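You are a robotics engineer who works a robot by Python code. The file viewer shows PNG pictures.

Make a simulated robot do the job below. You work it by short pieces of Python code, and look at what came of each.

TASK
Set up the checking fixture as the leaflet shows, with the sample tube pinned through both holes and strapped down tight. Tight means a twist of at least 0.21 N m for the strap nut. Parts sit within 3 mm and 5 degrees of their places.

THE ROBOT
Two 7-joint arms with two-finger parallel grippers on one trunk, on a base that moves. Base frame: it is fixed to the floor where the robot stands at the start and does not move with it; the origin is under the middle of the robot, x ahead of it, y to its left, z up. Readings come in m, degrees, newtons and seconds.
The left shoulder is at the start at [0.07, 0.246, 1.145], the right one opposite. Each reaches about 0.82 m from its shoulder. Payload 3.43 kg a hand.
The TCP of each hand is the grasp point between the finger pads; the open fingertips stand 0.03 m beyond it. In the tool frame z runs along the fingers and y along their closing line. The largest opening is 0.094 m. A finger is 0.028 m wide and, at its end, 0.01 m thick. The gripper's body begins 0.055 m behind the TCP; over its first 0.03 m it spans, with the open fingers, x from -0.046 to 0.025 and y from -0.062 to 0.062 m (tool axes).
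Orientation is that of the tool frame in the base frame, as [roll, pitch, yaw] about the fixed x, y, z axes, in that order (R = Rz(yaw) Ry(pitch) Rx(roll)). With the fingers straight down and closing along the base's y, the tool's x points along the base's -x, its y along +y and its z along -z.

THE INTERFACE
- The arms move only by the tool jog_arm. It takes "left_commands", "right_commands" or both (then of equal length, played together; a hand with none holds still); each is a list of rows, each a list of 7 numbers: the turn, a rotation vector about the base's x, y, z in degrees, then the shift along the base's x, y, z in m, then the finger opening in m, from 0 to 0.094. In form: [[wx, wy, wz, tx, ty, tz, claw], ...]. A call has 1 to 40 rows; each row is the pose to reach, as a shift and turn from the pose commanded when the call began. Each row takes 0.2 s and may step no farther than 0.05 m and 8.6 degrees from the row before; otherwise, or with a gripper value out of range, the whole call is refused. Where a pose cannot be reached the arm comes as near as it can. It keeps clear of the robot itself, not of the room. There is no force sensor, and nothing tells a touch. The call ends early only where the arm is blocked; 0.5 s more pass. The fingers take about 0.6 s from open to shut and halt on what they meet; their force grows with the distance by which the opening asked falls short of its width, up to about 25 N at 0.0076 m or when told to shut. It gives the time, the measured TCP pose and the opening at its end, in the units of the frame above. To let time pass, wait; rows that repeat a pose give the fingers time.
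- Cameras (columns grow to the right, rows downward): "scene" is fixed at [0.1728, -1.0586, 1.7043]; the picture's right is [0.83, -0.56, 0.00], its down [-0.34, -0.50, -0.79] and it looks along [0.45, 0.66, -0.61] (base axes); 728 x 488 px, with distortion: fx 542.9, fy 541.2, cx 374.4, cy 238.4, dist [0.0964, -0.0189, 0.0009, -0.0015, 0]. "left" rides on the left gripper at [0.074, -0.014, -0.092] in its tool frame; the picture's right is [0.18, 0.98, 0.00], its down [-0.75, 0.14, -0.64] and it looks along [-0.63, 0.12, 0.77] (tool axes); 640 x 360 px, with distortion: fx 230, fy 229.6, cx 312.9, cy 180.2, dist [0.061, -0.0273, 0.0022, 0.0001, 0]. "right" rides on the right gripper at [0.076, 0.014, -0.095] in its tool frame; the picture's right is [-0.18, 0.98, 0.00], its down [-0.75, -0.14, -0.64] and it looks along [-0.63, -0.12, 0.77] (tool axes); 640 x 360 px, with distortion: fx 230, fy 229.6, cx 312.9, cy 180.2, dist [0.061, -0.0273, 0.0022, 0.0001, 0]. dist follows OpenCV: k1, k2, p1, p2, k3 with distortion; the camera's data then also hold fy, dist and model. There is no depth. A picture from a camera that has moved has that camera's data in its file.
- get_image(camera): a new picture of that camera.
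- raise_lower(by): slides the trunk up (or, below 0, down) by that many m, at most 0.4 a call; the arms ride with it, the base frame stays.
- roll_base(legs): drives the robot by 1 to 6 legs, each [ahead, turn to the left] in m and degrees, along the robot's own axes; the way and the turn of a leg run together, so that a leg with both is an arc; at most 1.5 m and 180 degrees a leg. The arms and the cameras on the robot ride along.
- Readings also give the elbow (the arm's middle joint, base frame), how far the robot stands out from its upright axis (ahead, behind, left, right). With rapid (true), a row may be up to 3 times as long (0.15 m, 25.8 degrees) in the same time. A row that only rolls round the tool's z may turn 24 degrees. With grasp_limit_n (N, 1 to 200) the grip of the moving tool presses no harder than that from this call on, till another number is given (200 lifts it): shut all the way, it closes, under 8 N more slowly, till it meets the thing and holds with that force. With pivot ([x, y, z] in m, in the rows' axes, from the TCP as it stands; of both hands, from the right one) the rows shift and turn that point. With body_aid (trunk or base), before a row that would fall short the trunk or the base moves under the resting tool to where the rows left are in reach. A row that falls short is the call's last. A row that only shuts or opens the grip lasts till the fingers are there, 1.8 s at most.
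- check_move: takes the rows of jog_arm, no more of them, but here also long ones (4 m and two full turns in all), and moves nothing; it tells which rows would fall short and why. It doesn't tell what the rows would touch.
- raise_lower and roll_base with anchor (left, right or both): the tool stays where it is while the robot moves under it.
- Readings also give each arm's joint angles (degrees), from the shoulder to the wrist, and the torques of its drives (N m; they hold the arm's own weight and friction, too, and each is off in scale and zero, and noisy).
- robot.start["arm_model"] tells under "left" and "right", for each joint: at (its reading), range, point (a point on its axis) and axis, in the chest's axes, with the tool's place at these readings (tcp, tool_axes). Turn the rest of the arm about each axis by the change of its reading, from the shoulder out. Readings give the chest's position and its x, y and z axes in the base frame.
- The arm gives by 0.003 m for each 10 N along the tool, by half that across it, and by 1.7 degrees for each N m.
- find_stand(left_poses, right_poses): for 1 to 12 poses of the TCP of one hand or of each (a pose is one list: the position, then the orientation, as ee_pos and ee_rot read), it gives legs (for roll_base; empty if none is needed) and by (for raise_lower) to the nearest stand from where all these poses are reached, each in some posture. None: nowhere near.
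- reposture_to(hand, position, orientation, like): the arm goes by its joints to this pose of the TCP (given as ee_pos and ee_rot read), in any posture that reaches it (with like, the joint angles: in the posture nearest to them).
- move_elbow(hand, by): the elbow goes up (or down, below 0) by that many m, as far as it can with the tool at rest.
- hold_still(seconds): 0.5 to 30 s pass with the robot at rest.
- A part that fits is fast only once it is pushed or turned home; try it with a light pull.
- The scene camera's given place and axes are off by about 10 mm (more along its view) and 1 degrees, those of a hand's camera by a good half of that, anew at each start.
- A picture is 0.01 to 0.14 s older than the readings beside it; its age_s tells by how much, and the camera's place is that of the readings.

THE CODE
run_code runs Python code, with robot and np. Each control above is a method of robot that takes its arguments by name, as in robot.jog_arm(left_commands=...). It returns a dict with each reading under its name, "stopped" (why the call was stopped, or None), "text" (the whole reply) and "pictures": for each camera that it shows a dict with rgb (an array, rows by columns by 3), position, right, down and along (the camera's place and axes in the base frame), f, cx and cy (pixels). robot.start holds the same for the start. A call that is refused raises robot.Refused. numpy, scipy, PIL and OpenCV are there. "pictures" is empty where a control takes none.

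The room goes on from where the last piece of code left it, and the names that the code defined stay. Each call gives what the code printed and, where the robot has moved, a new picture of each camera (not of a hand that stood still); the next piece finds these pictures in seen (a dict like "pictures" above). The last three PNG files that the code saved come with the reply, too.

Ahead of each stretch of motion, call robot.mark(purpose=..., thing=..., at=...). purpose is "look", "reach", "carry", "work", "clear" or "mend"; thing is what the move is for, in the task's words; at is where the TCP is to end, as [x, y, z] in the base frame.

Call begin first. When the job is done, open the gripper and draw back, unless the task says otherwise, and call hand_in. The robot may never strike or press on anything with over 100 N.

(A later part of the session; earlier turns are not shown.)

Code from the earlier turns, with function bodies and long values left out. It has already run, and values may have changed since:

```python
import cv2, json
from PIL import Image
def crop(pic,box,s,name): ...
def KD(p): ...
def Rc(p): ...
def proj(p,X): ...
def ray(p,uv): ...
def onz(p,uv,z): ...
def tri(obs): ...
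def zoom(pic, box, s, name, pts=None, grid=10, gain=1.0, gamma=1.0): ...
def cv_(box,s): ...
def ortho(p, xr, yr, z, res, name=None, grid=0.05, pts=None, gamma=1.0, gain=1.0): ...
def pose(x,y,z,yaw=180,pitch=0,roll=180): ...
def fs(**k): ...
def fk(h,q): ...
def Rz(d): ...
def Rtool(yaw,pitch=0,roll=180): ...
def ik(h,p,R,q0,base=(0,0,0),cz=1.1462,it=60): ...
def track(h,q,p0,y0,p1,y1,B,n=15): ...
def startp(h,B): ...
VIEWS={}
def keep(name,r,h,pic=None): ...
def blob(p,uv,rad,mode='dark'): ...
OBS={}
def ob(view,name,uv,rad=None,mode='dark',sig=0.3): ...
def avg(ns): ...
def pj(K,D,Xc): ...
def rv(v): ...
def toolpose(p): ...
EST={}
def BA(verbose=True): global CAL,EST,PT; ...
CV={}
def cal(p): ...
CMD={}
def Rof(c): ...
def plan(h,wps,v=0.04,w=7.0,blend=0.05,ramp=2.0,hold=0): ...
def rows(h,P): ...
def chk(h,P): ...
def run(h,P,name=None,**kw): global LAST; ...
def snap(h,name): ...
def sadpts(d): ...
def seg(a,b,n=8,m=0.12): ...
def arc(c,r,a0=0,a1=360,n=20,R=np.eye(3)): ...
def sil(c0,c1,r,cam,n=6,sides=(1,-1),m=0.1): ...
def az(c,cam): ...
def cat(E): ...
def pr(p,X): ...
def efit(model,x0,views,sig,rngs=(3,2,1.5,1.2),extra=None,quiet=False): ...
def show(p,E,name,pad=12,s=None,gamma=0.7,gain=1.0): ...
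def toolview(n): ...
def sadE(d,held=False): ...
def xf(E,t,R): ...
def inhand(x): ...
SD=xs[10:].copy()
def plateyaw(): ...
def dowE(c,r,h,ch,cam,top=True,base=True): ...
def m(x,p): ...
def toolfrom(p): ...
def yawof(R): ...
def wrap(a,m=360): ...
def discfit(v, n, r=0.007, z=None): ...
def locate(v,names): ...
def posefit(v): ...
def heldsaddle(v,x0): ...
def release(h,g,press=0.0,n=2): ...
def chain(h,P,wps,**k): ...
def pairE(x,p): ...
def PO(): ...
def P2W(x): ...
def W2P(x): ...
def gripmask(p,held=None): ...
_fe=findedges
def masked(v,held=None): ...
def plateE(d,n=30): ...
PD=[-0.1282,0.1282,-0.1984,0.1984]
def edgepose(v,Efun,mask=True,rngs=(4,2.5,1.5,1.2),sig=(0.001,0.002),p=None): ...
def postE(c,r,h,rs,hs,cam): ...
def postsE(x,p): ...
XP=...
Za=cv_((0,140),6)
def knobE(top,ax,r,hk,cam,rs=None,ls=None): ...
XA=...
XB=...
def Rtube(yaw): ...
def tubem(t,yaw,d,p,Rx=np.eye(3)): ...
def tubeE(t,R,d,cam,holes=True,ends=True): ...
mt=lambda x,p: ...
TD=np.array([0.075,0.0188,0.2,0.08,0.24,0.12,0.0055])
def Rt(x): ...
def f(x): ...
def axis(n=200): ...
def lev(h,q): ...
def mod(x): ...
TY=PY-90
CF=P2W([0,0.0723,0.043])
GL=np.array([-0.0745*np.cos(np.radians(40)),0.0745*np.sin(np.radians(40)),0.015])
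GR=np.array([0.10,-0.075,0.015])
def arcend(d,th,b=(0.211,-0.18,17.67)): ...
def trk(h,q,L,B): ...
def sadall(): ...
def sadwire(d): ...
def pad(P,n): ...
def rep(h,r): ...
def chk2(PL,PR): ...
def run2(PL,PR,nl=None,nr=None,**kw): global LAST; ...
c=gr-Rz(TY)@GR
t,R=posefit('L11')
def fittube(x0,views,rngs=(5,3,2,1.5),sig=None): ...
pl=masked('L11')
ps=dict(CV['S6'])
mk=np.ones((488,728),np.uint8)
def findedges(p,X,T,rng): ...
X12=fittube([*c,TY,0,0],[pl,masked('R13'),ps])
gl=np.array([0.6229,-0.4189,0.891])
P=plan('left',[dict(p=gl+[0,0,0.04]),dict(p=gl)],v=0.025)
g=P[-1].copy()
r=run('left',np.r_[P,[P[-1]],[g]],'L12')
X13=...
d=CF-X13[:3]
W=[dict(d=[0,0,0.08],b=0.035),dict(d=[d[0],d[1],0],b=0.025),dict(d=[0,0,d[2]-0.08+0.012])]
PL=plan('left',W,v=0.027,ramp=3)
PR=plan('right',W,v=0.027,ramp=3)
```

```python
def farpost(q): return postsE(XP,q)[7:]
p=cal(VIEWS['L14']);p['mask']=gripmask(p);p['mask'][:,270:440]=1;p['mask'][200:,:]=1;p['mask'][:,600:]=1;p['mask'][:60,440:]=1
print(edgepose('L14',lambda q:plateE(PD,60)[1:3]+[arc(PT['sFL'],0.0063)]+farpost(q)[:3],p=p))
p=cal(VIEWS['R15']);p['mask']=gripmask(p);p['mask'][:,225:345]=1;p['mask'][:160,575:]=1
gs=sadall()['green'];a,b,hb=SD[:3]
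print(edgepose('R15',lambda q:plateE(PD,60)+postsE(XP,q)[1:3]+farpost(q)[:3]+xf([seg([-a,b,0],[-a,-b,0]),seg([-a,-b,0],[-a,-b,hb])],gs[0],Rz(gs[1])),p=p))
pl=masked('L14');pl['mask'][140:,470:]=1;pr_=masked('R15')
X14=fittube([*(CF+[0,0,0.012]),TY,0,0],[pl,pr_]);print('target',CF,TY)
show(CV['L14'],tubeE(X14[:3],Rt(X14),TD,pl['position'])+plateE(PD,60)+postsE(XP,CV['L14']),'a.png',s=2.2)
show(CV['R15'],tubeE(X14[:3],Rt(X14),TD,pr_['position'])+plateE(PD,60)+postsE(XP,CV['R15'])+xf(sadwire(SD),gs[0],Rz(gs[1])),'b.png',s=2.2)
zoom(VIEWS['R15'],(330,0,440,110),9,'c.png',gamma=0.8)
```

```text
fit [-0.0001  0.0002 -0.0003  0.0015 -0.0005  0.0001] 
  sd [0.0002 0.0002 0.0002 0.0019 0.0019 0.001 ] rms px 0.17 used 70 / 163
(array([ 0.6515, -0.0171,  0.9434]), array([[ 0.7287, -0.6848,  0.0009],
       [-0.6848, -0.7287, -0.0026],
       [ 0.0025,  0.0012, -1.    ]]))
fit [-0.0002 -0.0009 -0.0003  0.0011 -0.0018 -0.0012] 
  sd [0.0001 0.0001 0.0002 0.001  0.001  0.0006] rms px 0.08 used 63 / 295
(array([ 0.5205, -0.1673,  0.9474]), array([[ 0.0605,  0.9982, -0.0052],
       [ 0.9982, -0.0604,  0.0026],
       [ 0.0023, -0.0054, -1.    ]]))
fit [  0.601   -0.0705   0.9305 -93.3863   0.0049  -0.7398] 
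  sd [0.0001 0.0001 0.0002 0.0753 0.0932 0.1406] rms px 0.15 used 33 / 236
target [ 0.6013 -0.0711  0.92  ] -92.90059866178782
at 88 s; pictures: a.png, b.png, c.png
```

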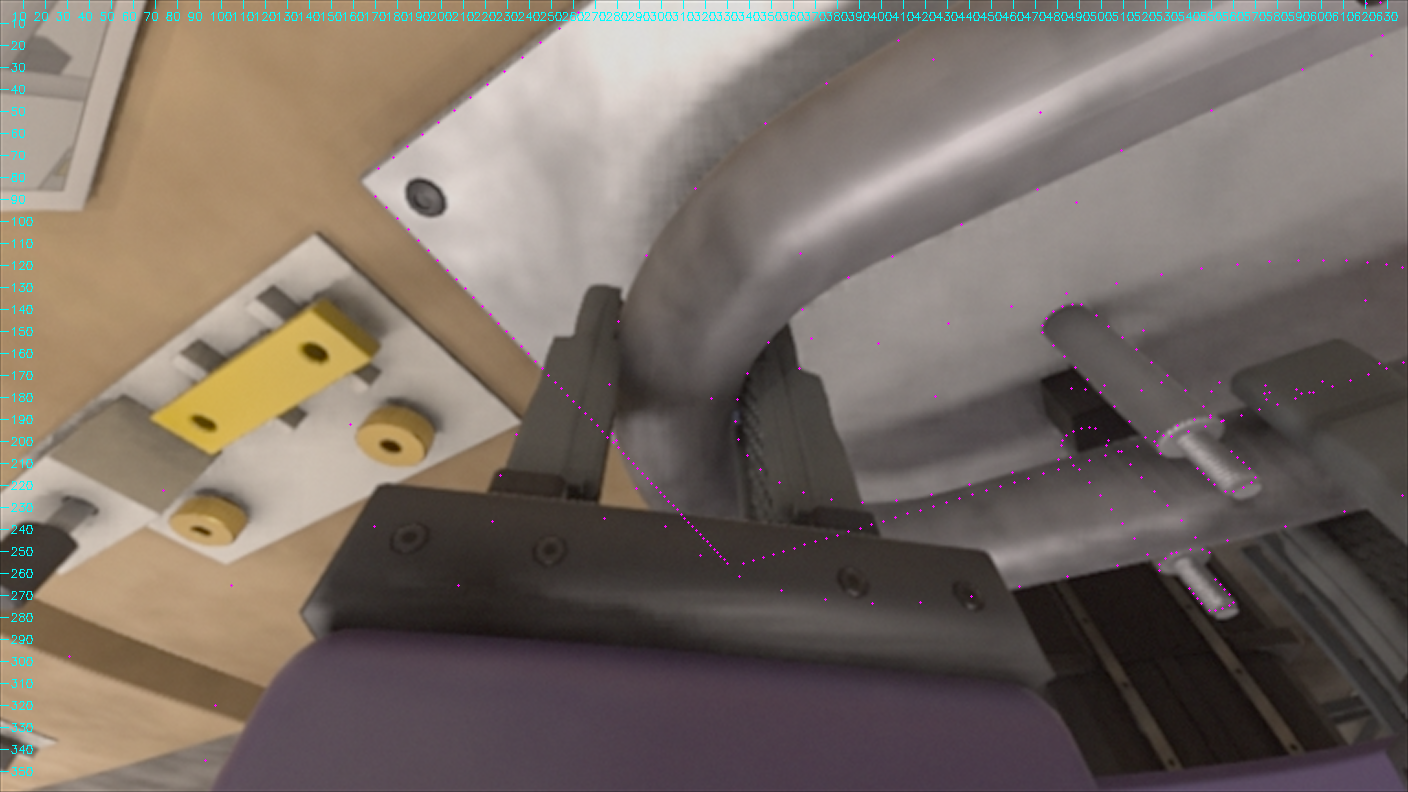

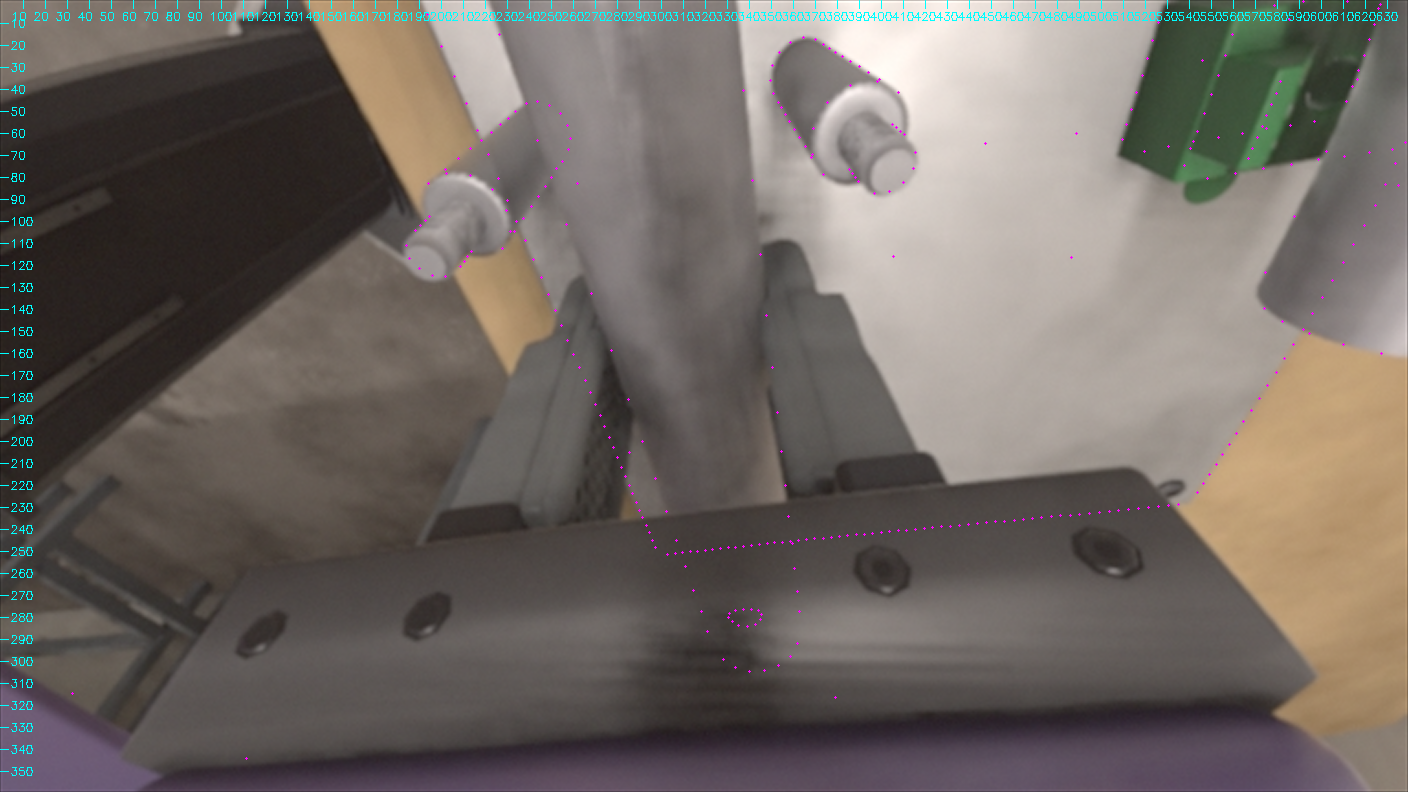

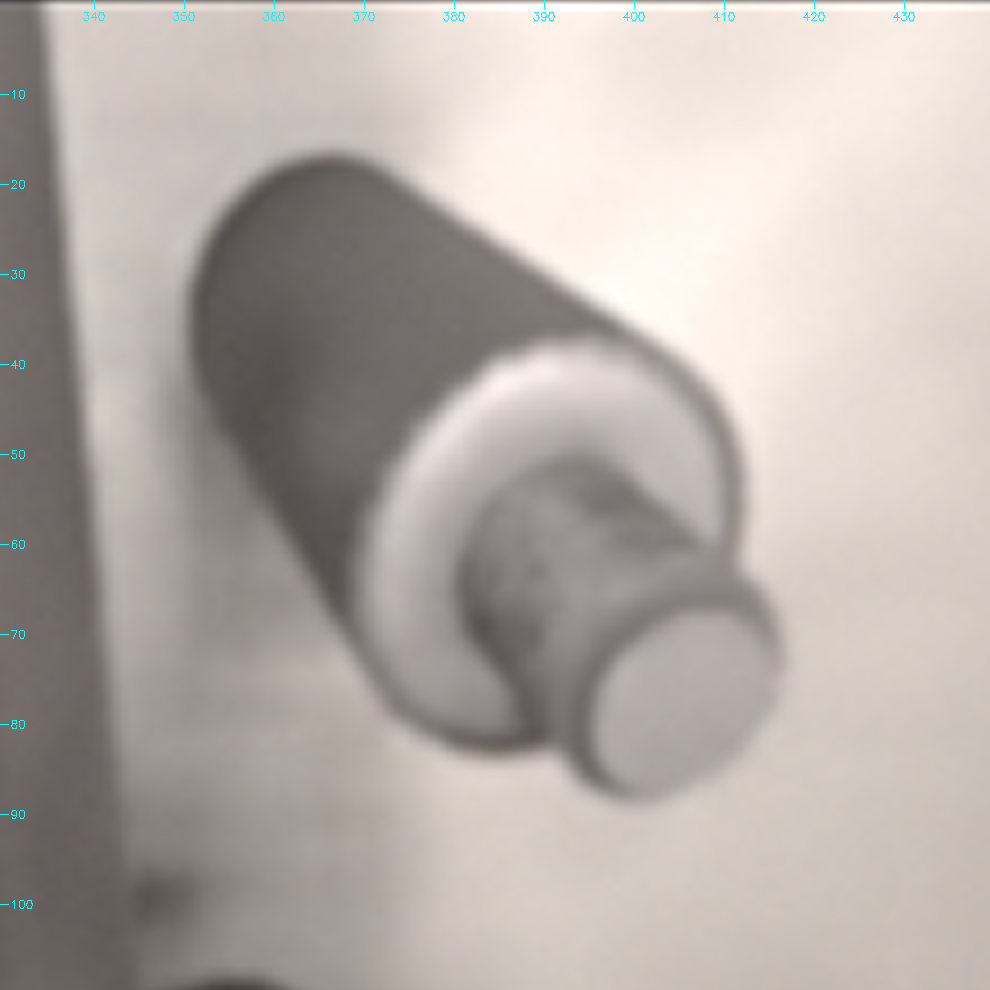

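```python
PL=plan('left',[dict(d=[-0.0001,-0.0002,-0.004],dyaw=0.45,b=0.002),dict(d=[0,0,-0.0068])],v=0.004,ramp=1.5)
PR=plan('right',[dict(d=[0.0011,-0.0012,-0.005],dyaw=0.45,b=0.002),dict(d=[0,0,-0.0073])],v=0.0045,ramp=1.5)
print(len(PL),len(PR))
run2(PL,PR,'L15','R16')
def bothpose(vl,vr):
    p=cal(VIEWS[vl]);p['mask']=gripmask(p);p['mask'][:,270:440]=1;p['mask'][200:,:]=1;p['mask'][:,600:]=1;p['mask'][:60,440:]=1
    edgepose(vl,lambda q:plateE(PD,60)[1:3]+[arc(PT['sFL'],0.0063)]+farpost(q)[:3],p=p)
    p=cal(VIEWS[vr]);p['mask']=gripmask(p);p['mask'][:,225:345]=1;p['mask'][:160,575:]=1
    edgepose(vr,lambda q:plateE(PD,60)+postsE(XP,q)[1:3]+farpost(q)[:3]+xf([seg([-a,b,0],[-a,-b,0]),seg([-a,-b,0],[-a,-b,hb])],gs[0],Rz(gs[1])),p=p)
    pl=masked(vl);pl['mask'][140:,470:]=1
    return fittube([*CF,TY,0,0],[pl,masked(vr)])
X15=bothpose('L15','R16');print('target',CF,TY)
```

```text
5 5
t 89.5 [0.123, -0.1816, 1.1212]
left cmd [  0.6502  -0.0162   0.9357 -42.4506   0.       0.       0.    ] err mm [ 0.8 -1.  -0.7] rot [ 0.09 -0.35 -0.35] w 0.0388
  q [93.1, 67.1, 87.2, 111.3, -54.3, -108.9, -129.3] tq [15.14, -0.63, 9.3, -1.71, -0.13, 0.14, 0.17] el [0.4485, 0.2516, 1.1238]
right cmd [ 0.5205 -0.1693  0.9342 87.55    0.      0.      0.    ] err mm [0.7 2.1 2.5] rot [ 0.5  -0.02 -0.65] w 0.0368
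  q [96.0, 1.4, 85.8, 92.7, 64.0, 102.8, -42.6] tq [11.03, -0.07, 10.03, 0.12, 0.57, 0.36, -0.09] el [0.4137, -0.4859, 1.148]
fit [ 0.0003  0.0001 -0.0006  0.0009 -0.0006 -0.0005] 
  sd [0.0001 0.0002 0.0002 0.0016 0.0019 0.0009] rms px 0.17 used 68 / 163
fit [-0.0005 -0.0006 -0.0001  0.     -0.0003 -0.0004] 
  sd [0.0001 0.     0.0001 0.0009 0.0009 0.0005] rms px 0.08 used 66 / 295
fit [  0.6007  -0.0708   0.9206 -92.9943   0.3149  -0.3046] 
  sd [0.0001 0.0002 0.0002 0.0773 0.1069 0.1628] rms px 0.15 used 32 / 236
target [ 0.6013 -0.0711  0.92  ] -92.90059866178782
at 90 s; pictures: scene, right, left
```

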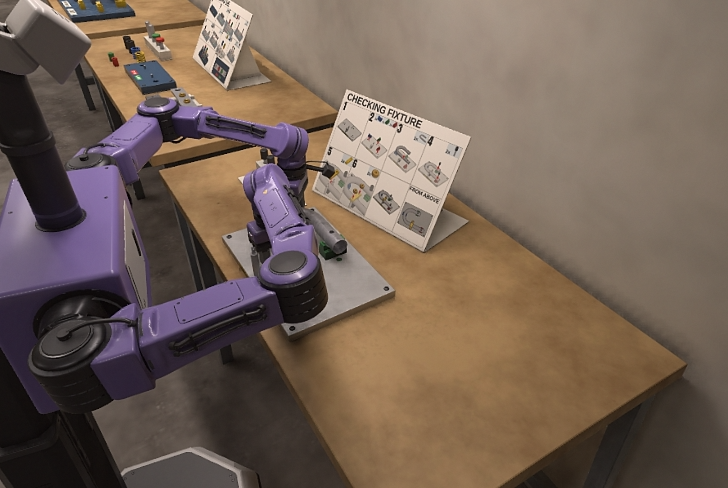

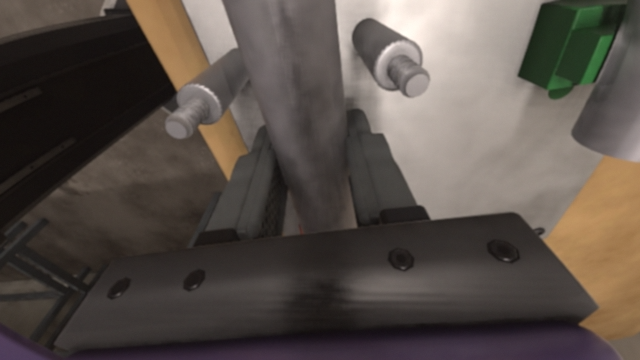

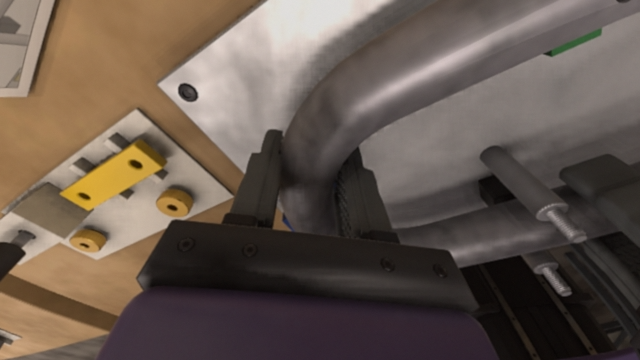

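```python
PL=release('left',0.054,n=2);PR=release('right',0.06,n=2)
PL=chain('left',PL,[dict(d=[0,0,0.085],b=0.035),dict(p=[0.7145,0.2545,1.02],yaw=87,g=0.045,b=0.02),dict(p=[0.7145,0.2545,0.992])],w=8,ramp=1.5)
PR=chain('right',PR,[dict(d=[0,0,0.085],b=0.035),dict(p=[0.46,-0.66,1.02])],v=0.035,ramp=1.5)
if chk2(PL,PR):
    robot.mark(purpose='clear',thing='sample tube',at=[0.7145,0.2545,0.992])
    run2(PL,PR,'L16','R17');snap('scene','S9')
    X16=fittube([*CF,TY,0,0],[CV['S9']],rngs=(2,1.5,1.2),sig=[0.002]*3+[1]*3)
    show(CV['S9'],tubeE(CF,Rz(TY),TD,CV['S9']['position']),'a.png')
```

```text
22 every row is in reach
t 94.8 [0.1223, -0.1816, 1.1245]
left cmd [ 0.7145  0.2545  0.992  87.      0.      0.      0.045 ] err mm [ 1.8 -1.2 -1.4] rot [ 0.1  -0.01  0.1 ] w 0.0448
  q [115.7, 81.8, 69.9, 80.5, -47.6, -118.1, -40.6] tq [10.37, -6.67, 7.49, -0.44, -0.03, -0.08, -0.05] el [0.3846, 0.296, 1.1432]
right cmd [ 0.46 -0.66  1.02 87.55  0.    0.    0.06] err mm [-1.3 -0.2  1.4] rot [ 0.31  0.29 -0.05] w 0.0593
  q [120.3, 78.8, 71.0, 110.1, 57.4, 121.9, -112.8] tq [8.32, -7.93, 9.8, -0.85, 0.1, 0.06, 0.02] el [0.1353, -0.7275, 1.1568]
fit [  0.6016  -0.0704   0.9193 -92.9858  -0.1301  -0.0953] 
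  sd [0.0006 0.0013 0.001  0.0899 0.1778 0.1258] rms px 0.24 used 102 / 118
at 95 s; pictures: scene, right, left, a.png
```

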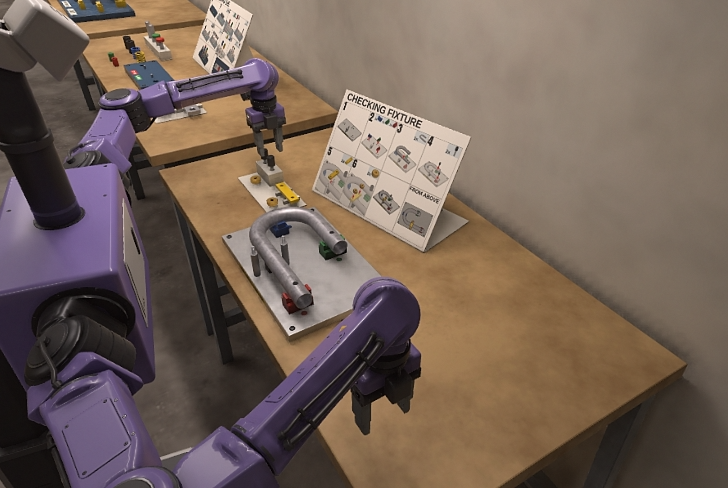

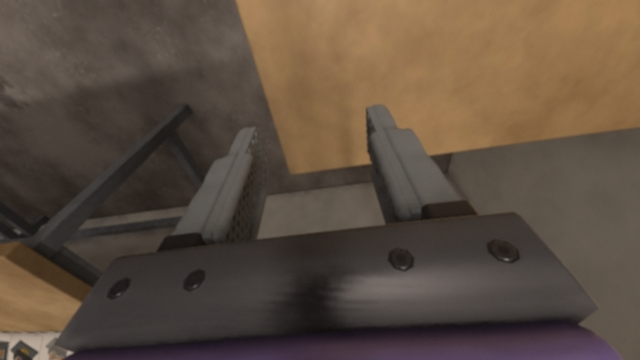

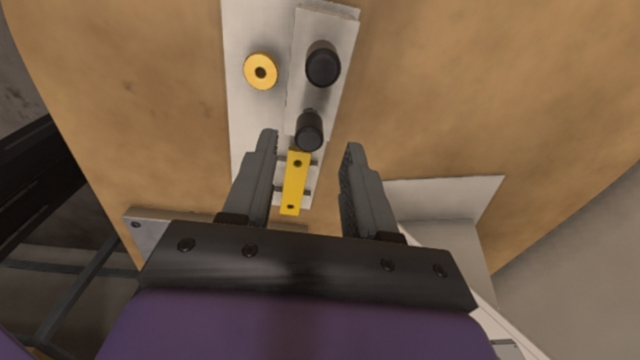

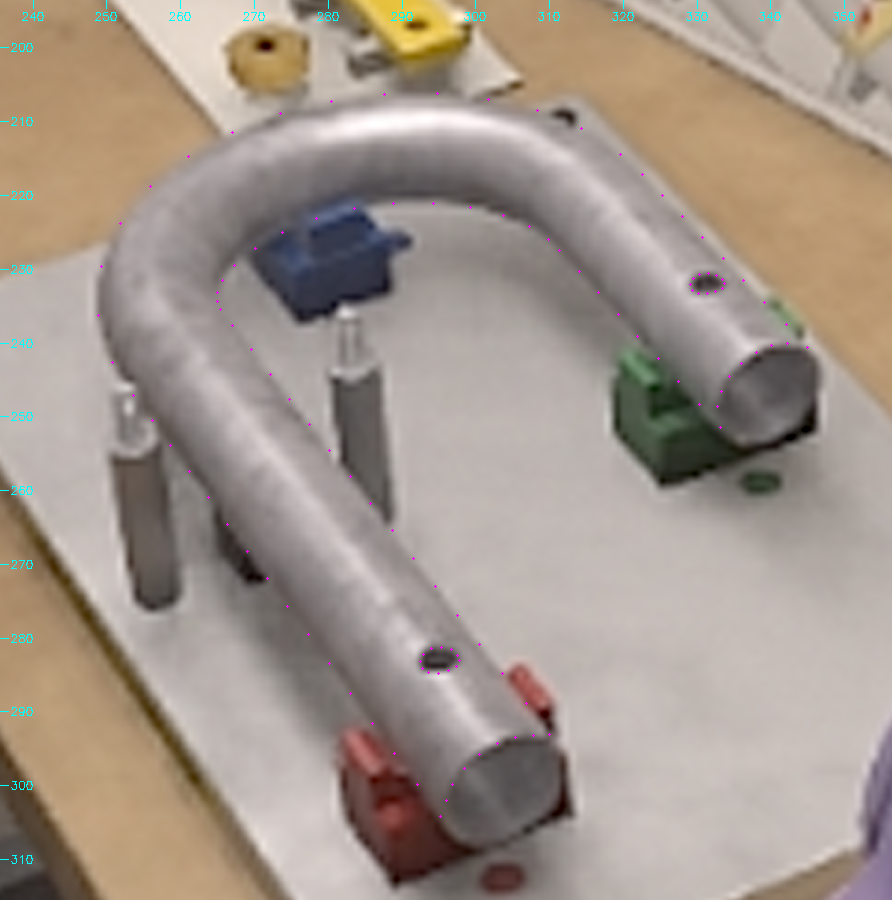

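```python
zoom(VIEWS['L16'],(220,20,370,225),5,'a.png',gamma=0.7)
zoom(VIEWS['L14'],(60,110,220,260),7,'b.png',gamma=0.8)
def holeobs(v,n,r,rng=(3,2,1.3)):
    p=CV[v];c=PT[n].copy()
    x=efit(lambda x,p:[arc([x[0],x[1],c[2]],x[2],n=24)],[c[0],c[1],r],[p],[0.004,0.004,0.0006],rngs=rng,quiet=True)
    uv=pr(p,[x[0],x[1],c[2]])[0];print(v,n,uv,x,c);OBS[(v,n)]=(uv,0.25)
for v in ('L10','L16'):
    holeobs(v,'nut2',0.015);holeobs(v,'strap1',0.0048);holeobs(v,'strap2',0.0048)
locate('L10',['sNL','sFL']);locate('L16',['sNL']);locate('L14',['sFL']);locate('L15',['sFL'])
for v in ('L14','L15'):
    holeobs(v,'strap1',0.0048);holeobs(v,'strap2',0.0048);holeobs(v,'nut1',0.0045);holeobs(v,'nut2',0.0045)
```

```text
L10 nut2 [267.2447  65.4902] [0.6698 0.2764 0.0141] [0.6695 0.2771 0.8757]
L10 strap1 [293.5911 195.2581] [0.7067 0.1151 0.0041] [0.7059 0.1154 0.8819]
L10 strap2 [300.7941 152.323 ] [0.71   0.1875 0.0043] [0.7098 0.1876 0.882 ]
L16 nut2 [260.2263  72.2783] [0.6689 0.2757 0.0142] [0.6695 0.2771 0.8757]
L16 strap1 [289.992  206.2087] [0.706  0.1151 0.004 ] [0.7059 0.1154 0.8819]
L16 strap2 [297.1538 163.1178] [0.7093 0.1866 0.0046] [0.7098 0.1876 0.882 ]
L14 strap1 [142.8383 159.8537] [0.7056 0.1158 0.0045] [0.7059 0.1154 0.8819]
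L14 strap2 [ 92.4342 191.8224] [0.7091 0.1878 0.0043] [0.7098 0.1876 0.882 ]
L14 nut1 [177.7728 202.615 ] [0.655  0.1419 0.0045] [0.6554 0.1405 0.8768]
L14 nut2 [ 91.7655 239.4541] [0.6695 0.2771 0.0045] [0.6695 0.2771 0.8757]
L15 strap1 [135.5884 163.8853] [0.7058 0.1157 0.0044] [0.7059 0.1154 0.8819]
L15 strap2 [ 84.0269 195.8011] [0.7093 0.1876 0.0042] [0.7098 0.1876 0.882 ]
L15 nut1 [173.1291 206.7733] [0.6554 0.1405 0.0045] [0.6554 0.1405 0.8768]
L15 nut2 [ 84.8088 243.546 ] [0.6695 0.2771 0.0045] [0.6695 0.2771 0.8757]
at 95 s; pictures: a.png, b.png
```

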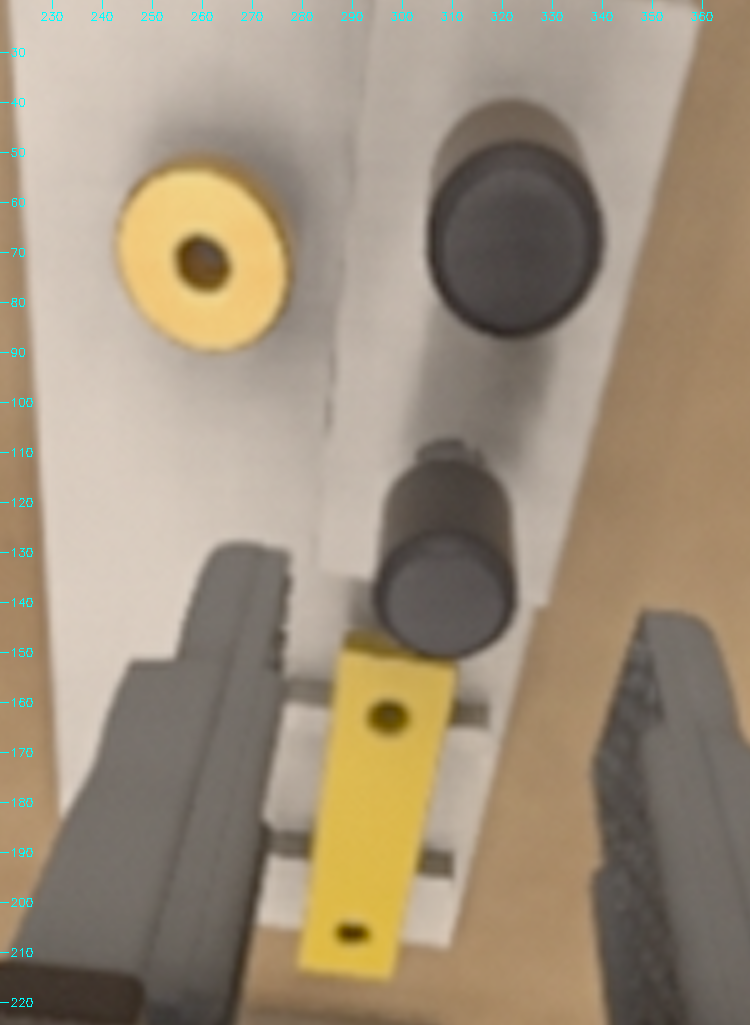

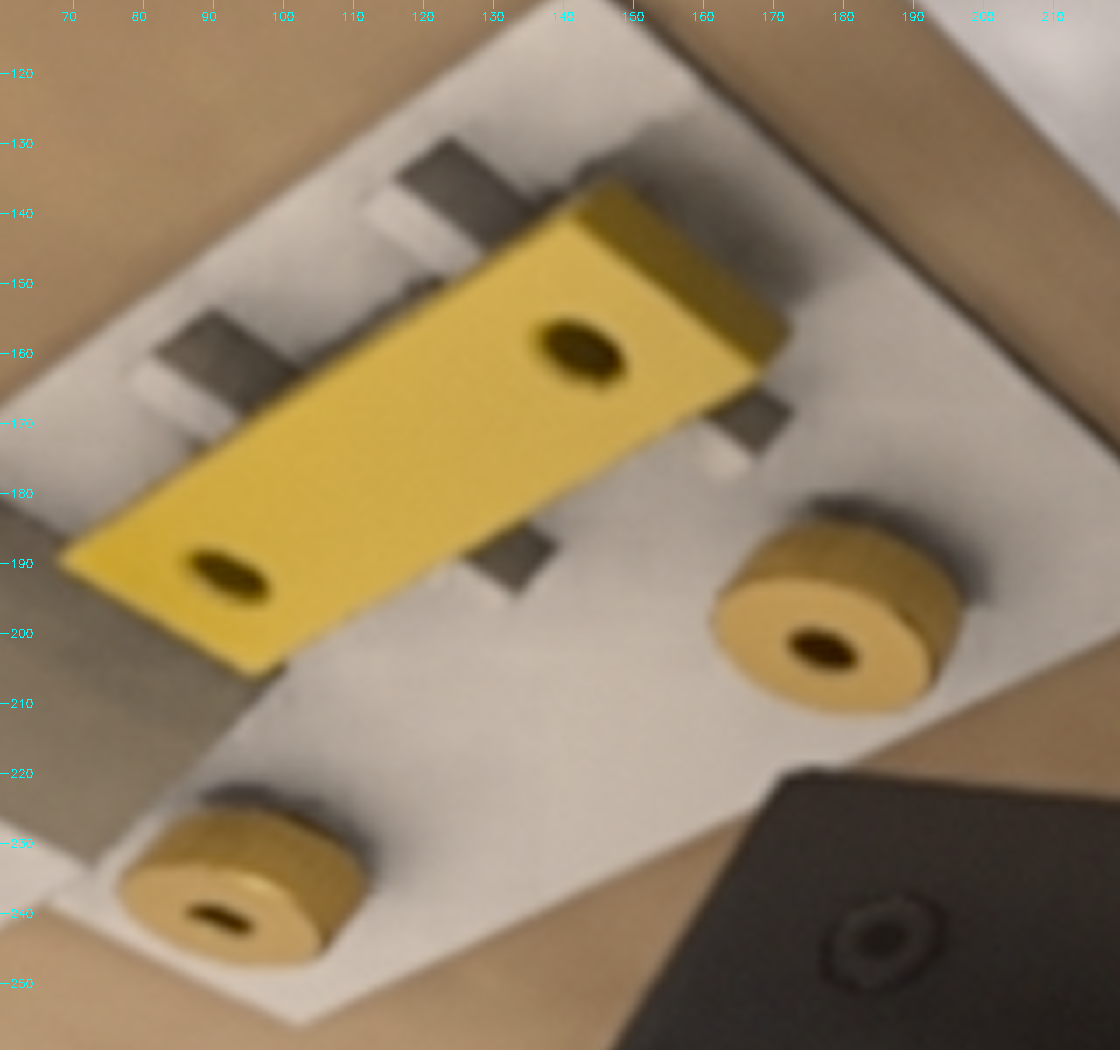

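```python
Z=cv_((60,110),7)
OBS[('L14','nut1')]=(np.array(Z(823,650)),0.3);OBS[('L14','nut2')]=(np.array(Z(218,920)),0.3)
for k in (('L15','nut1'),('L15','nut2')):OBS.pop(k)
OBS[('L2','nut2')]=(np.array(Za(727,254)),0.4);OBS[('L2','strap2')]=(np.array(Za(160,290)),0.4)
BA(False);PY=plateyaw();ZP=EST['zp'][0];print(PO(),PY)
for n in ('nut1','nut2','strap1','strap2'):print(n,PT[n])
vs=[CV[v] for v in ('L16','L10','L2')]
XA=efit(lambda x,p:knobE(x[:3],[0,0,1],x[3],x[4],p['position']),[*XA[:3],0.01,0.026],vs,[0.002,0.002,0.002,0.001,0.002])
XB=efit(lambda x,p:knobE(x[:3],[0,0,1],x[3],x[4],p['position']),[*XB[:3],0.01,0.026],vs,[0.002,0.002,0.002,0.001,0.002])
t,R=toolfrom(CV['L16']);print('tool',t,t-CMD['left'][:3])
p=CV['L16'];show(p,knobE(XA[:3],[0,0,1],*XA[3:],p['position'])+knobE(XB[:3],[0,0,1],*XB[3:],p['position']),'a.png')
```

```text
cost 53.6380826636604 n 174
mleft [ 0.0023 -0.0034 -0.0158 -0.005  -0.0018  0.0033] [0.0003 0.0009 0.0011 0.0017 0.0013 0.0013]
mright [ 0.0002  0.0017  0.0117 -0.0044 -0.0025 -0.0009] [0.0003 0.0009 0.001  0.0022 0.0016 0.0014]
scene [-0.0053  0.0093 -0.0019  0.0097  0.0092  0.0042] [0.0038 0.0036 0.0023 0.0027 0.0028 0.0025]
tip [0.0132 0.001  0.0299 0.0008] [0.0002 0.0006 0.001  0.0006]
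scr [ 0.024  -0.0624  0.0394  0.0217 -0.0216 -0.0395] [0.0008 0.0013 0.0007 0.0005 0.0004 0.0006]
zp [0.8773 0.8775] [0.0014 0.0013]
b0 [ 0.001   0.0006 -0.001 ] [0.001  0.0014 0.002 ]
[ 0.5976 -0.1433  0.8773] -2.9151104737844236
nut1 [0.656  0.1412 0.8777]
nut2 [0.6694 0.2763 0.8779]
strap1 [0.7059 0.1151 0.8827]
strap2 [0.7094 0.1869 0.8826]
fit [0.7153 0.2536 0.9446 0.0107 0.0279] 
  sd [0.0001 0.0001 0.0001 0.     0.0002] rms px 0.26 used 101 / 102
fit [0.7179 0.3027 0.9445 0.0108 0.0278] 
  sd [0.     0.0001 0.0002 0.     0.0002] rms px 0.24 used 102 / 102
tool [0.7165 0.2529 0.9913] [ 0.002  -0.0016 -0.0007]
at 95 s; pictures: a.png
```

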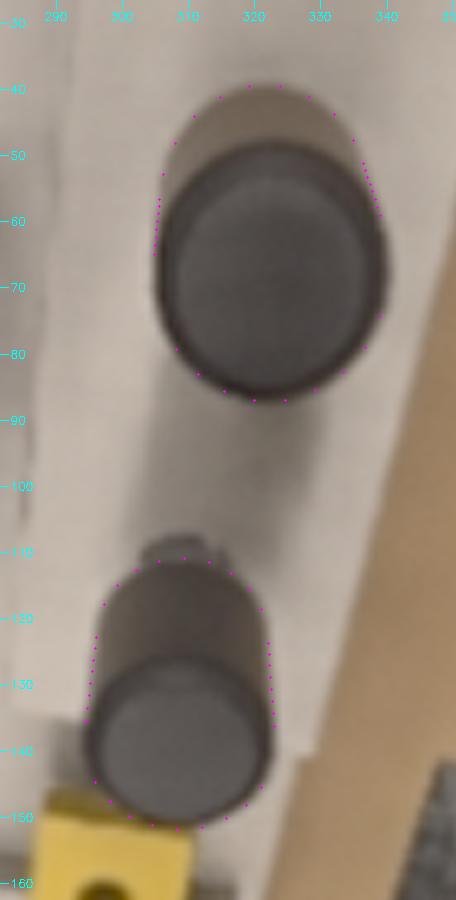

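```python
def closeP(P,g=0.0):
    q=P[-1].copy();q[6]=g;return np.r_[P,[P[-1]],[q]]
tg=np.array([XA[0],XA[1]-0.0005,0.9515]);d=tg-t
robot.mark(purpose='reach',thing='pin',at=[float(a) for a in tg])
P=plan('left',[dict(d=[d[0],d[1],-0.012],b=0.008),dict(d=[0,0,d[2]+0.012])],v=0.02)
r=run('left',closeP(P),'L17')
HGn=P2W([0.0751,-0.0080,0.062]);HRd=P2W([-0.0749,-0.1277,0.062]);print(HGn,HRd)
if 0.018<r['left_grip_width']<0.024:
    off=tg-CMD['left'][:3]
    P=plan('left',[dict(d=[0,0,0.05])],v=0.02,ramp=1.5)
    P=plan('left',[dict(d=[0,0,0.118],b=0.05),dict(p=[HGn[0]-off[0],HGn[1]-off[1],1.07],b=0.025),dict(p=[HGn[0]-off[0],HGn[1]-off[1],1.040])],v=0.035,ramp=3)
    c=robot.check_move(left_commands=rows('left',P))['text'];print(len(P),c)
    if 'every row' in c:
        robot.mark(purpose='carry',thing='pin',at=[float(HGn[0]),float(HGn[1]),0.974])
        run('left',P,'L18');snap('scene','S10');zoom(VIEWS['L18'],(270,80,370,190),9,'a.png',gamma=0.7);zoom(VIEWS['S10'],(305,175,365,265),10,'b.png',gamma=0.7)
```

```text
t 97.0 cmd [ 0.7133  0.2547  0.9522 87.      0.      0.      0.    ] err mm [ 1.8 -0.2 -1. ] rot [ 0.1  -0.01 -0.  ] w 0.0208
  q [112.5, 82.6, 67.4, 81.5, -51.8, -109.8, -44.9] tq [10.16, -6.03, 7.43, -0.89, 0.01, 0.04, -0.06] el [0.3839, 0.2974, 1.1365]
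[ 0.6722 -0.1551  0.9393] [ 0.5163 -0.267   0.9393]
19 every row is in reach
t 101.4 cmd [ 0.6703 -0.1534  1.04   87.      0.      0.      0.    ] err mm [ 2.5 -1.4  0.1] rot [ 0.09 -0.11  0.1 ] w 0.0208
  q [116.6, 38.4, 72.4, 92.5, -35.2, -107.8, 6.5] tq [15.77, -0.82, 7.34, -2.7, -0.04, 0.04, -0.04] el [0.5047, 0.1347, 1.2258]
at 101 s; pictures: scene, left, a.png, b.png
```

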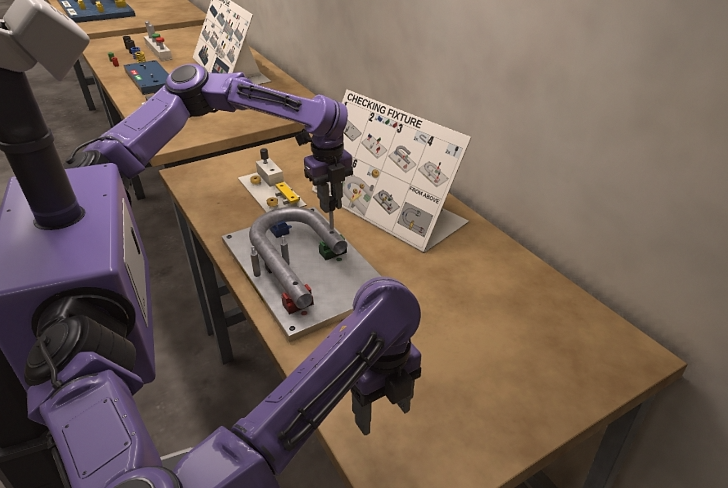

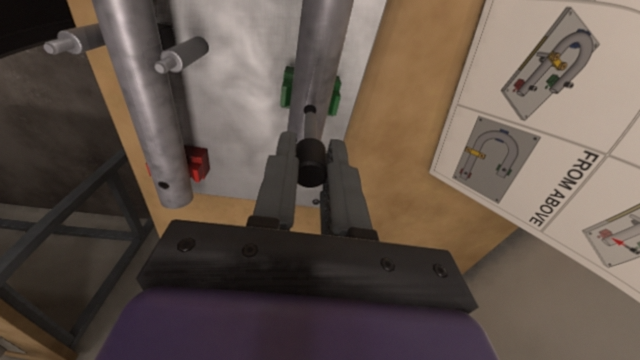

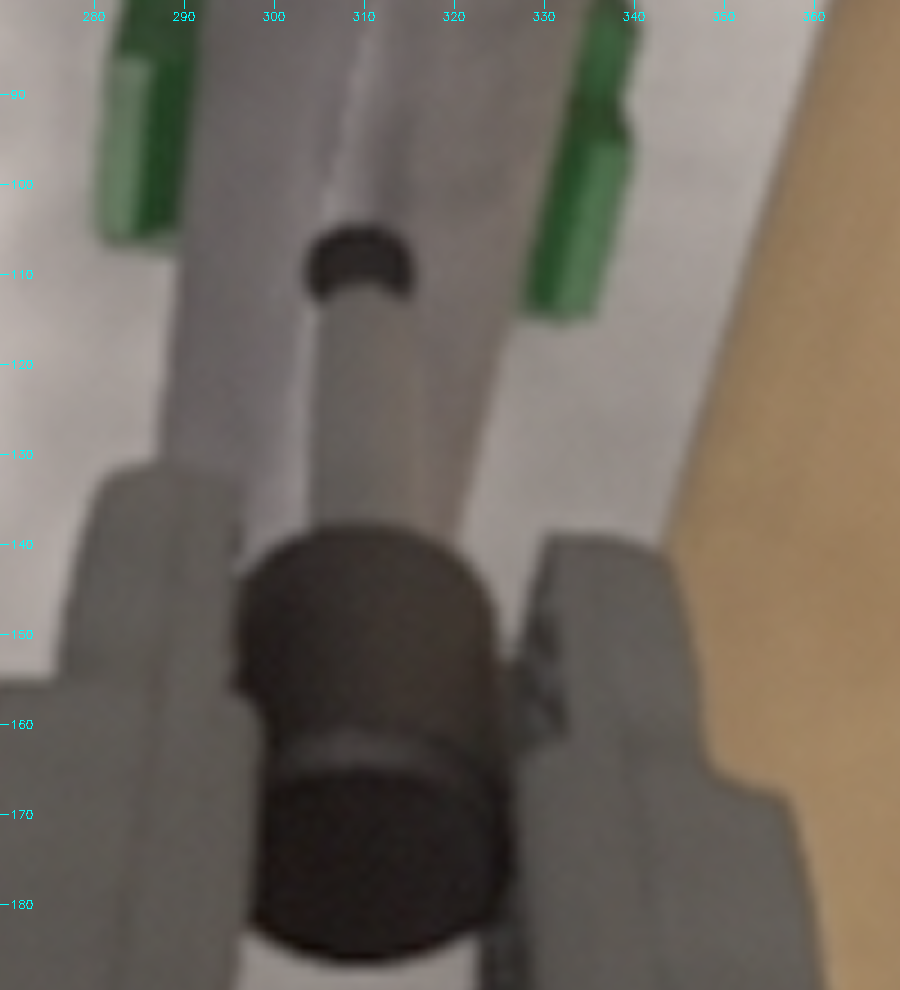

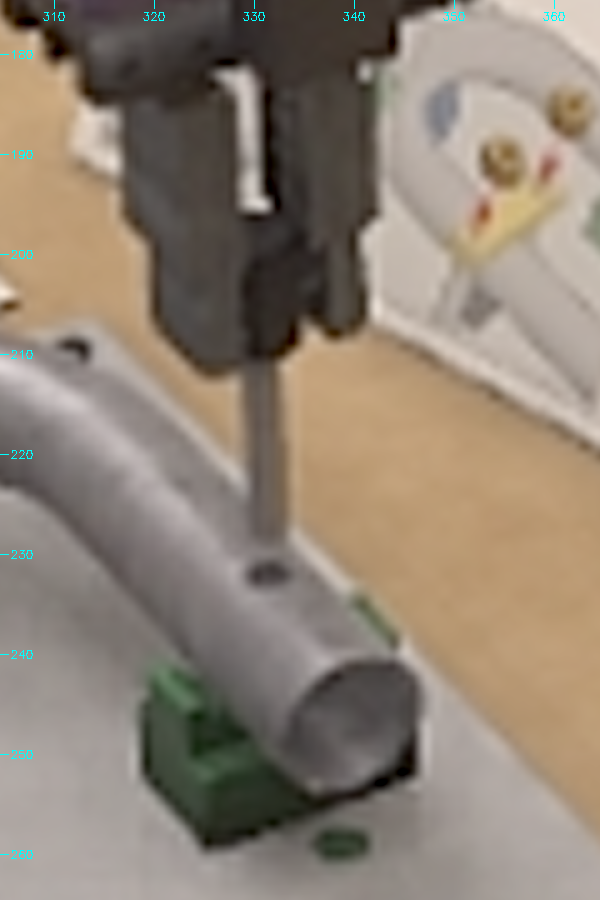

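```python
CF=P2W([0,0.0723,0.043]);TY=PY-90
def fixE(q):
    gs=sadall()['green'];a,b,hb,c,ht=SD[:5]
    return plateE(PD,60)[2:3]+farpost(q)[:3]+farpost(q)[4:]+postsE(XP,q)[4:7]+xf([seg([a,c,ht],[a,-c,ht],5),seg([-a,c,ht],[-a,-c,ht],5)],gs[0],Rz(gs[1]))
t,R=edgepose('L18',fixE)
pl=masked('L18');pl['mask'][111:190,298:322]=1
X18=fittube([*CF,TY,0,0],[pl,CV['S9']],rngs=(2,1.5,1.2),sig=[0.002]*3+[1]*3);print('nominal',CF,TY)
def axof(x): return np.array([x[3],x[4],1.])/np.linalg.norm([x[3],x[4],1.])
def pinE(x,p):
    ax=axof(x);top=np.array(x[:3]);cam=p['position'];rs,ls=x[5:7];b=top-ax*0.028;tip=b-ax*ls;a=az(tip,cam)
    if p['cam']=='scene': return sil(b-ax*0.012,tip+ax*0.004,rs,cam,10)+[arc(tip,rs*0.8,a-60,a+60,4)]
    K=knobE(top,ax,0.0108,0.028,cam)
    return K[2:]+sil(b-ax*0.018,tip+ax*0.004,rs,cam,10)+[arc(tip+ax*0.001,rs*0.9,a-40,a+40,5)]
top0=t+R@[0.0005,0,0.0067];print('top0',top0)
XPn=efit(pinE,[*top0,0,0,0.0046,0.055],[CV['L18'],CV['S10']],[0.001,0.001,0.001,0.02,0.02,0.0005,0.003],rngs=(2,1.5,1.2))
tip=XPn[:3]-axof(XPn)*(0.028+XPn[6]);hole=X18[:3]+Rt(X18)@[0.08,0.075,0.019];print('tip',tip,'hole',hole,'saddle hole',P2W([0.0751,-0.008,0.024]))
show(CV['L18'],pinE(XPn,CV['L18'])+[arc(hole,0.0055)],'a.png');show(CV['S10'],pinE(XPn,CV['S10'])+[arc(hole,0.0055)],'b.png')
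Image.fromarray(VIEWS['L18']['rgb'][0:280,425:640]).rotate(115,expand=True,resample=Image.BICUBIC).resize((1380,1252),Image.LANCZOS).point(lambda v:255*(v/255)**0.7).save('c.png')
```

```text
fit [ 0.0013  0.0004 -0.0006 -0.0024  0.0003  0.0028] 
  sd [0.0003 0.0003 0.0002 0.0019 0.0016 0.0013] rms px 0.26 used 77 / 119
fit [  0.6013  -0.0703   0.9193 -92.9011  -0.0246  -0.0974] 
  sd [0.0001 0.0001 0.0002 0.0451 0.1248 0.077 ] rms px 0.25 used 171 / 236
nominal [ 0.6013 -0.071   0.9203] -92.91511047378442
top0 [ 0.673  -0.154   1.0325]
fit [ 0.673  -0.1555  1.0311  0.008   0.0014  0.0046  0.0581] 
  sd [0.0003 0.0007 0.0008 0.0056 0.01   0.0001 0.0011] rms px 0.15 used 55 / 67
tip [ 0.6723 -0.1557  0.9451] hole [ 0.6721 -0.154   0.9384] saddle hole [ 0.6722 -0.1551  0.9013]
at 101 s; pictures: a.png, b.png, c.png
```

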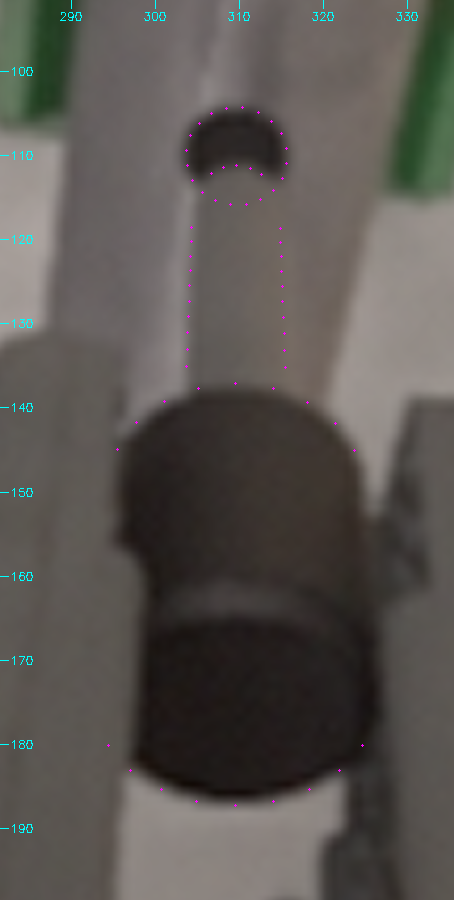

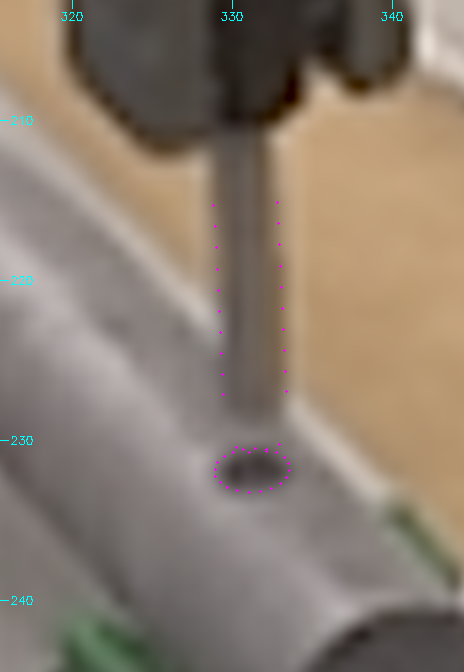

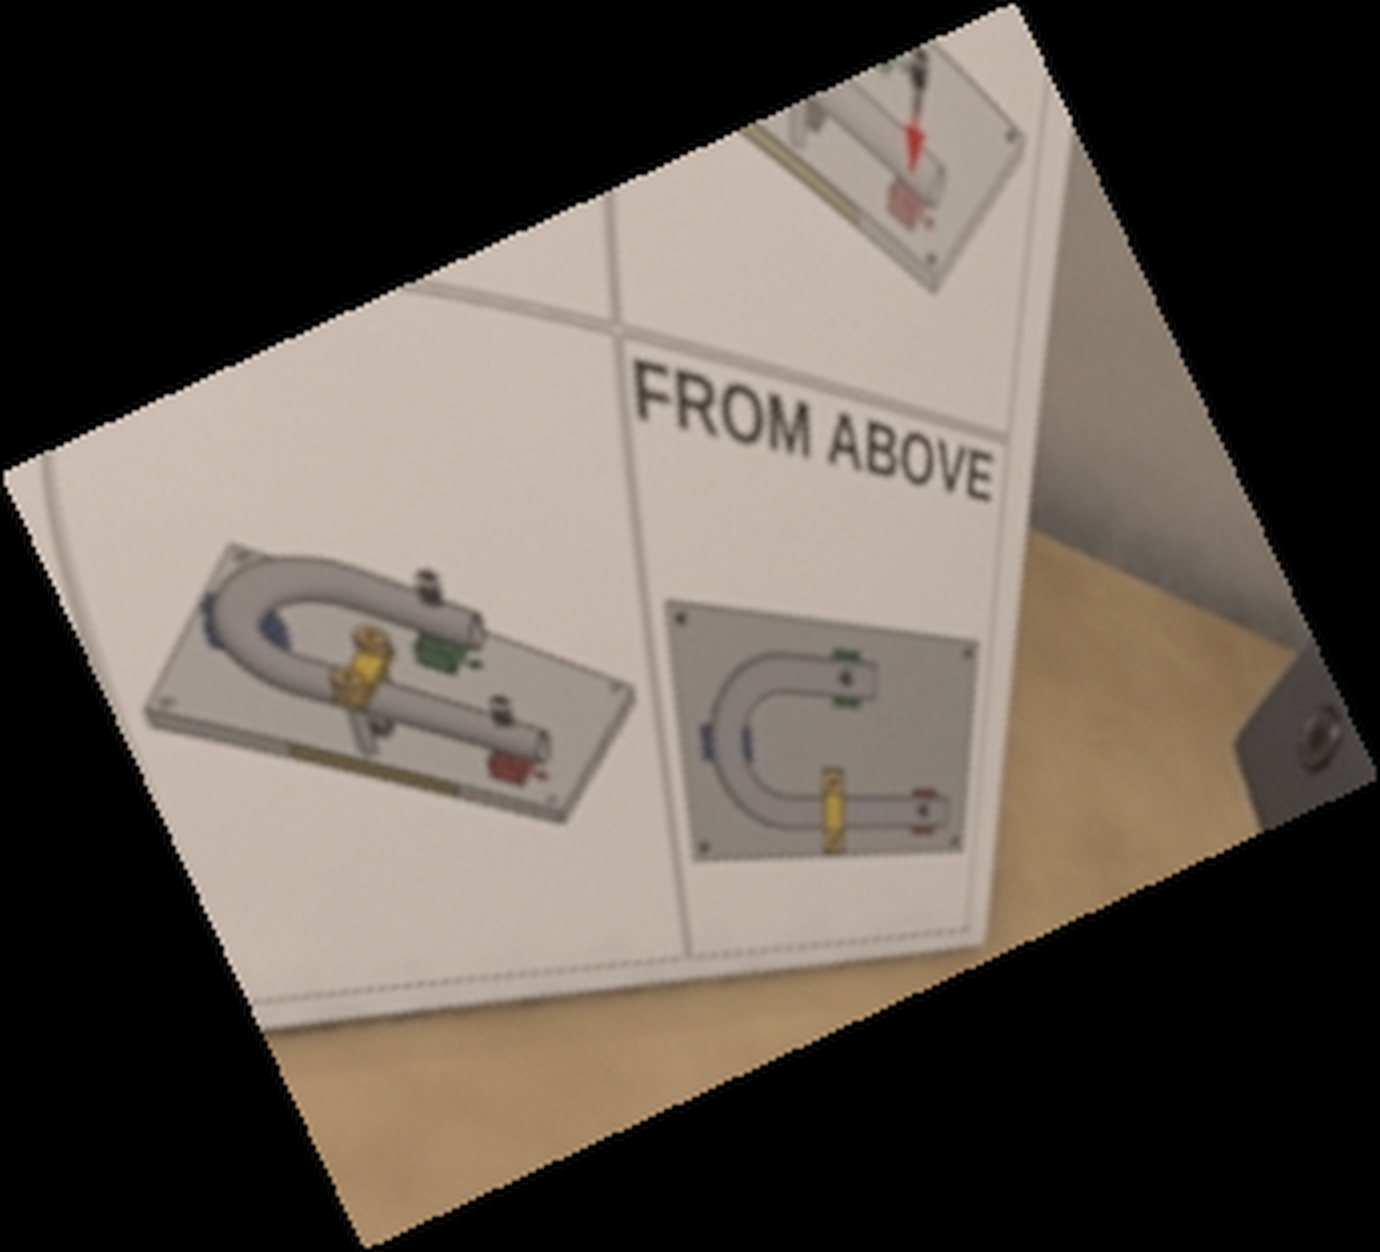

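```python
P=plan('left',[dict(d=[-0.0004,-0.0003,-0.008],b=0.004),dict(d=[-0.0002,-0.0003,-0.0565])],v=0.008,ramp=2)
run('left',P,'L19',grasp_limit_n=12);snap('scene','S11')
zoom(VIEWS['L19'],(270,110,370,200),9,'a.png',gamma=0.6,pts=pr(CV['L18'],cat(pinE(XPn,CV['L18']))[0]));zoom(VIEWS['S11'],(305,195,365,265),12,'b.png',gamma=0.6)
```

```text
t 103.9 cmd [ 0.6697 -0.154   0.9755 87.      0.      0.      0.    ] err mm [ 1.7 -0.7 -0.9] rot [ 0.09 -0.11  0.1 ] w 0.0213
  q [109.8, 39.6, 71.3, 95.4, -44.8, -99.8, 4.6] tq [15.73, -1.32, 7.64, -1.97, -0.08, 0.07, -0.06] el [0.5136, 0.1419, 1.1985]
at 104 s; pictures: scene, left, a.png, b.png
```

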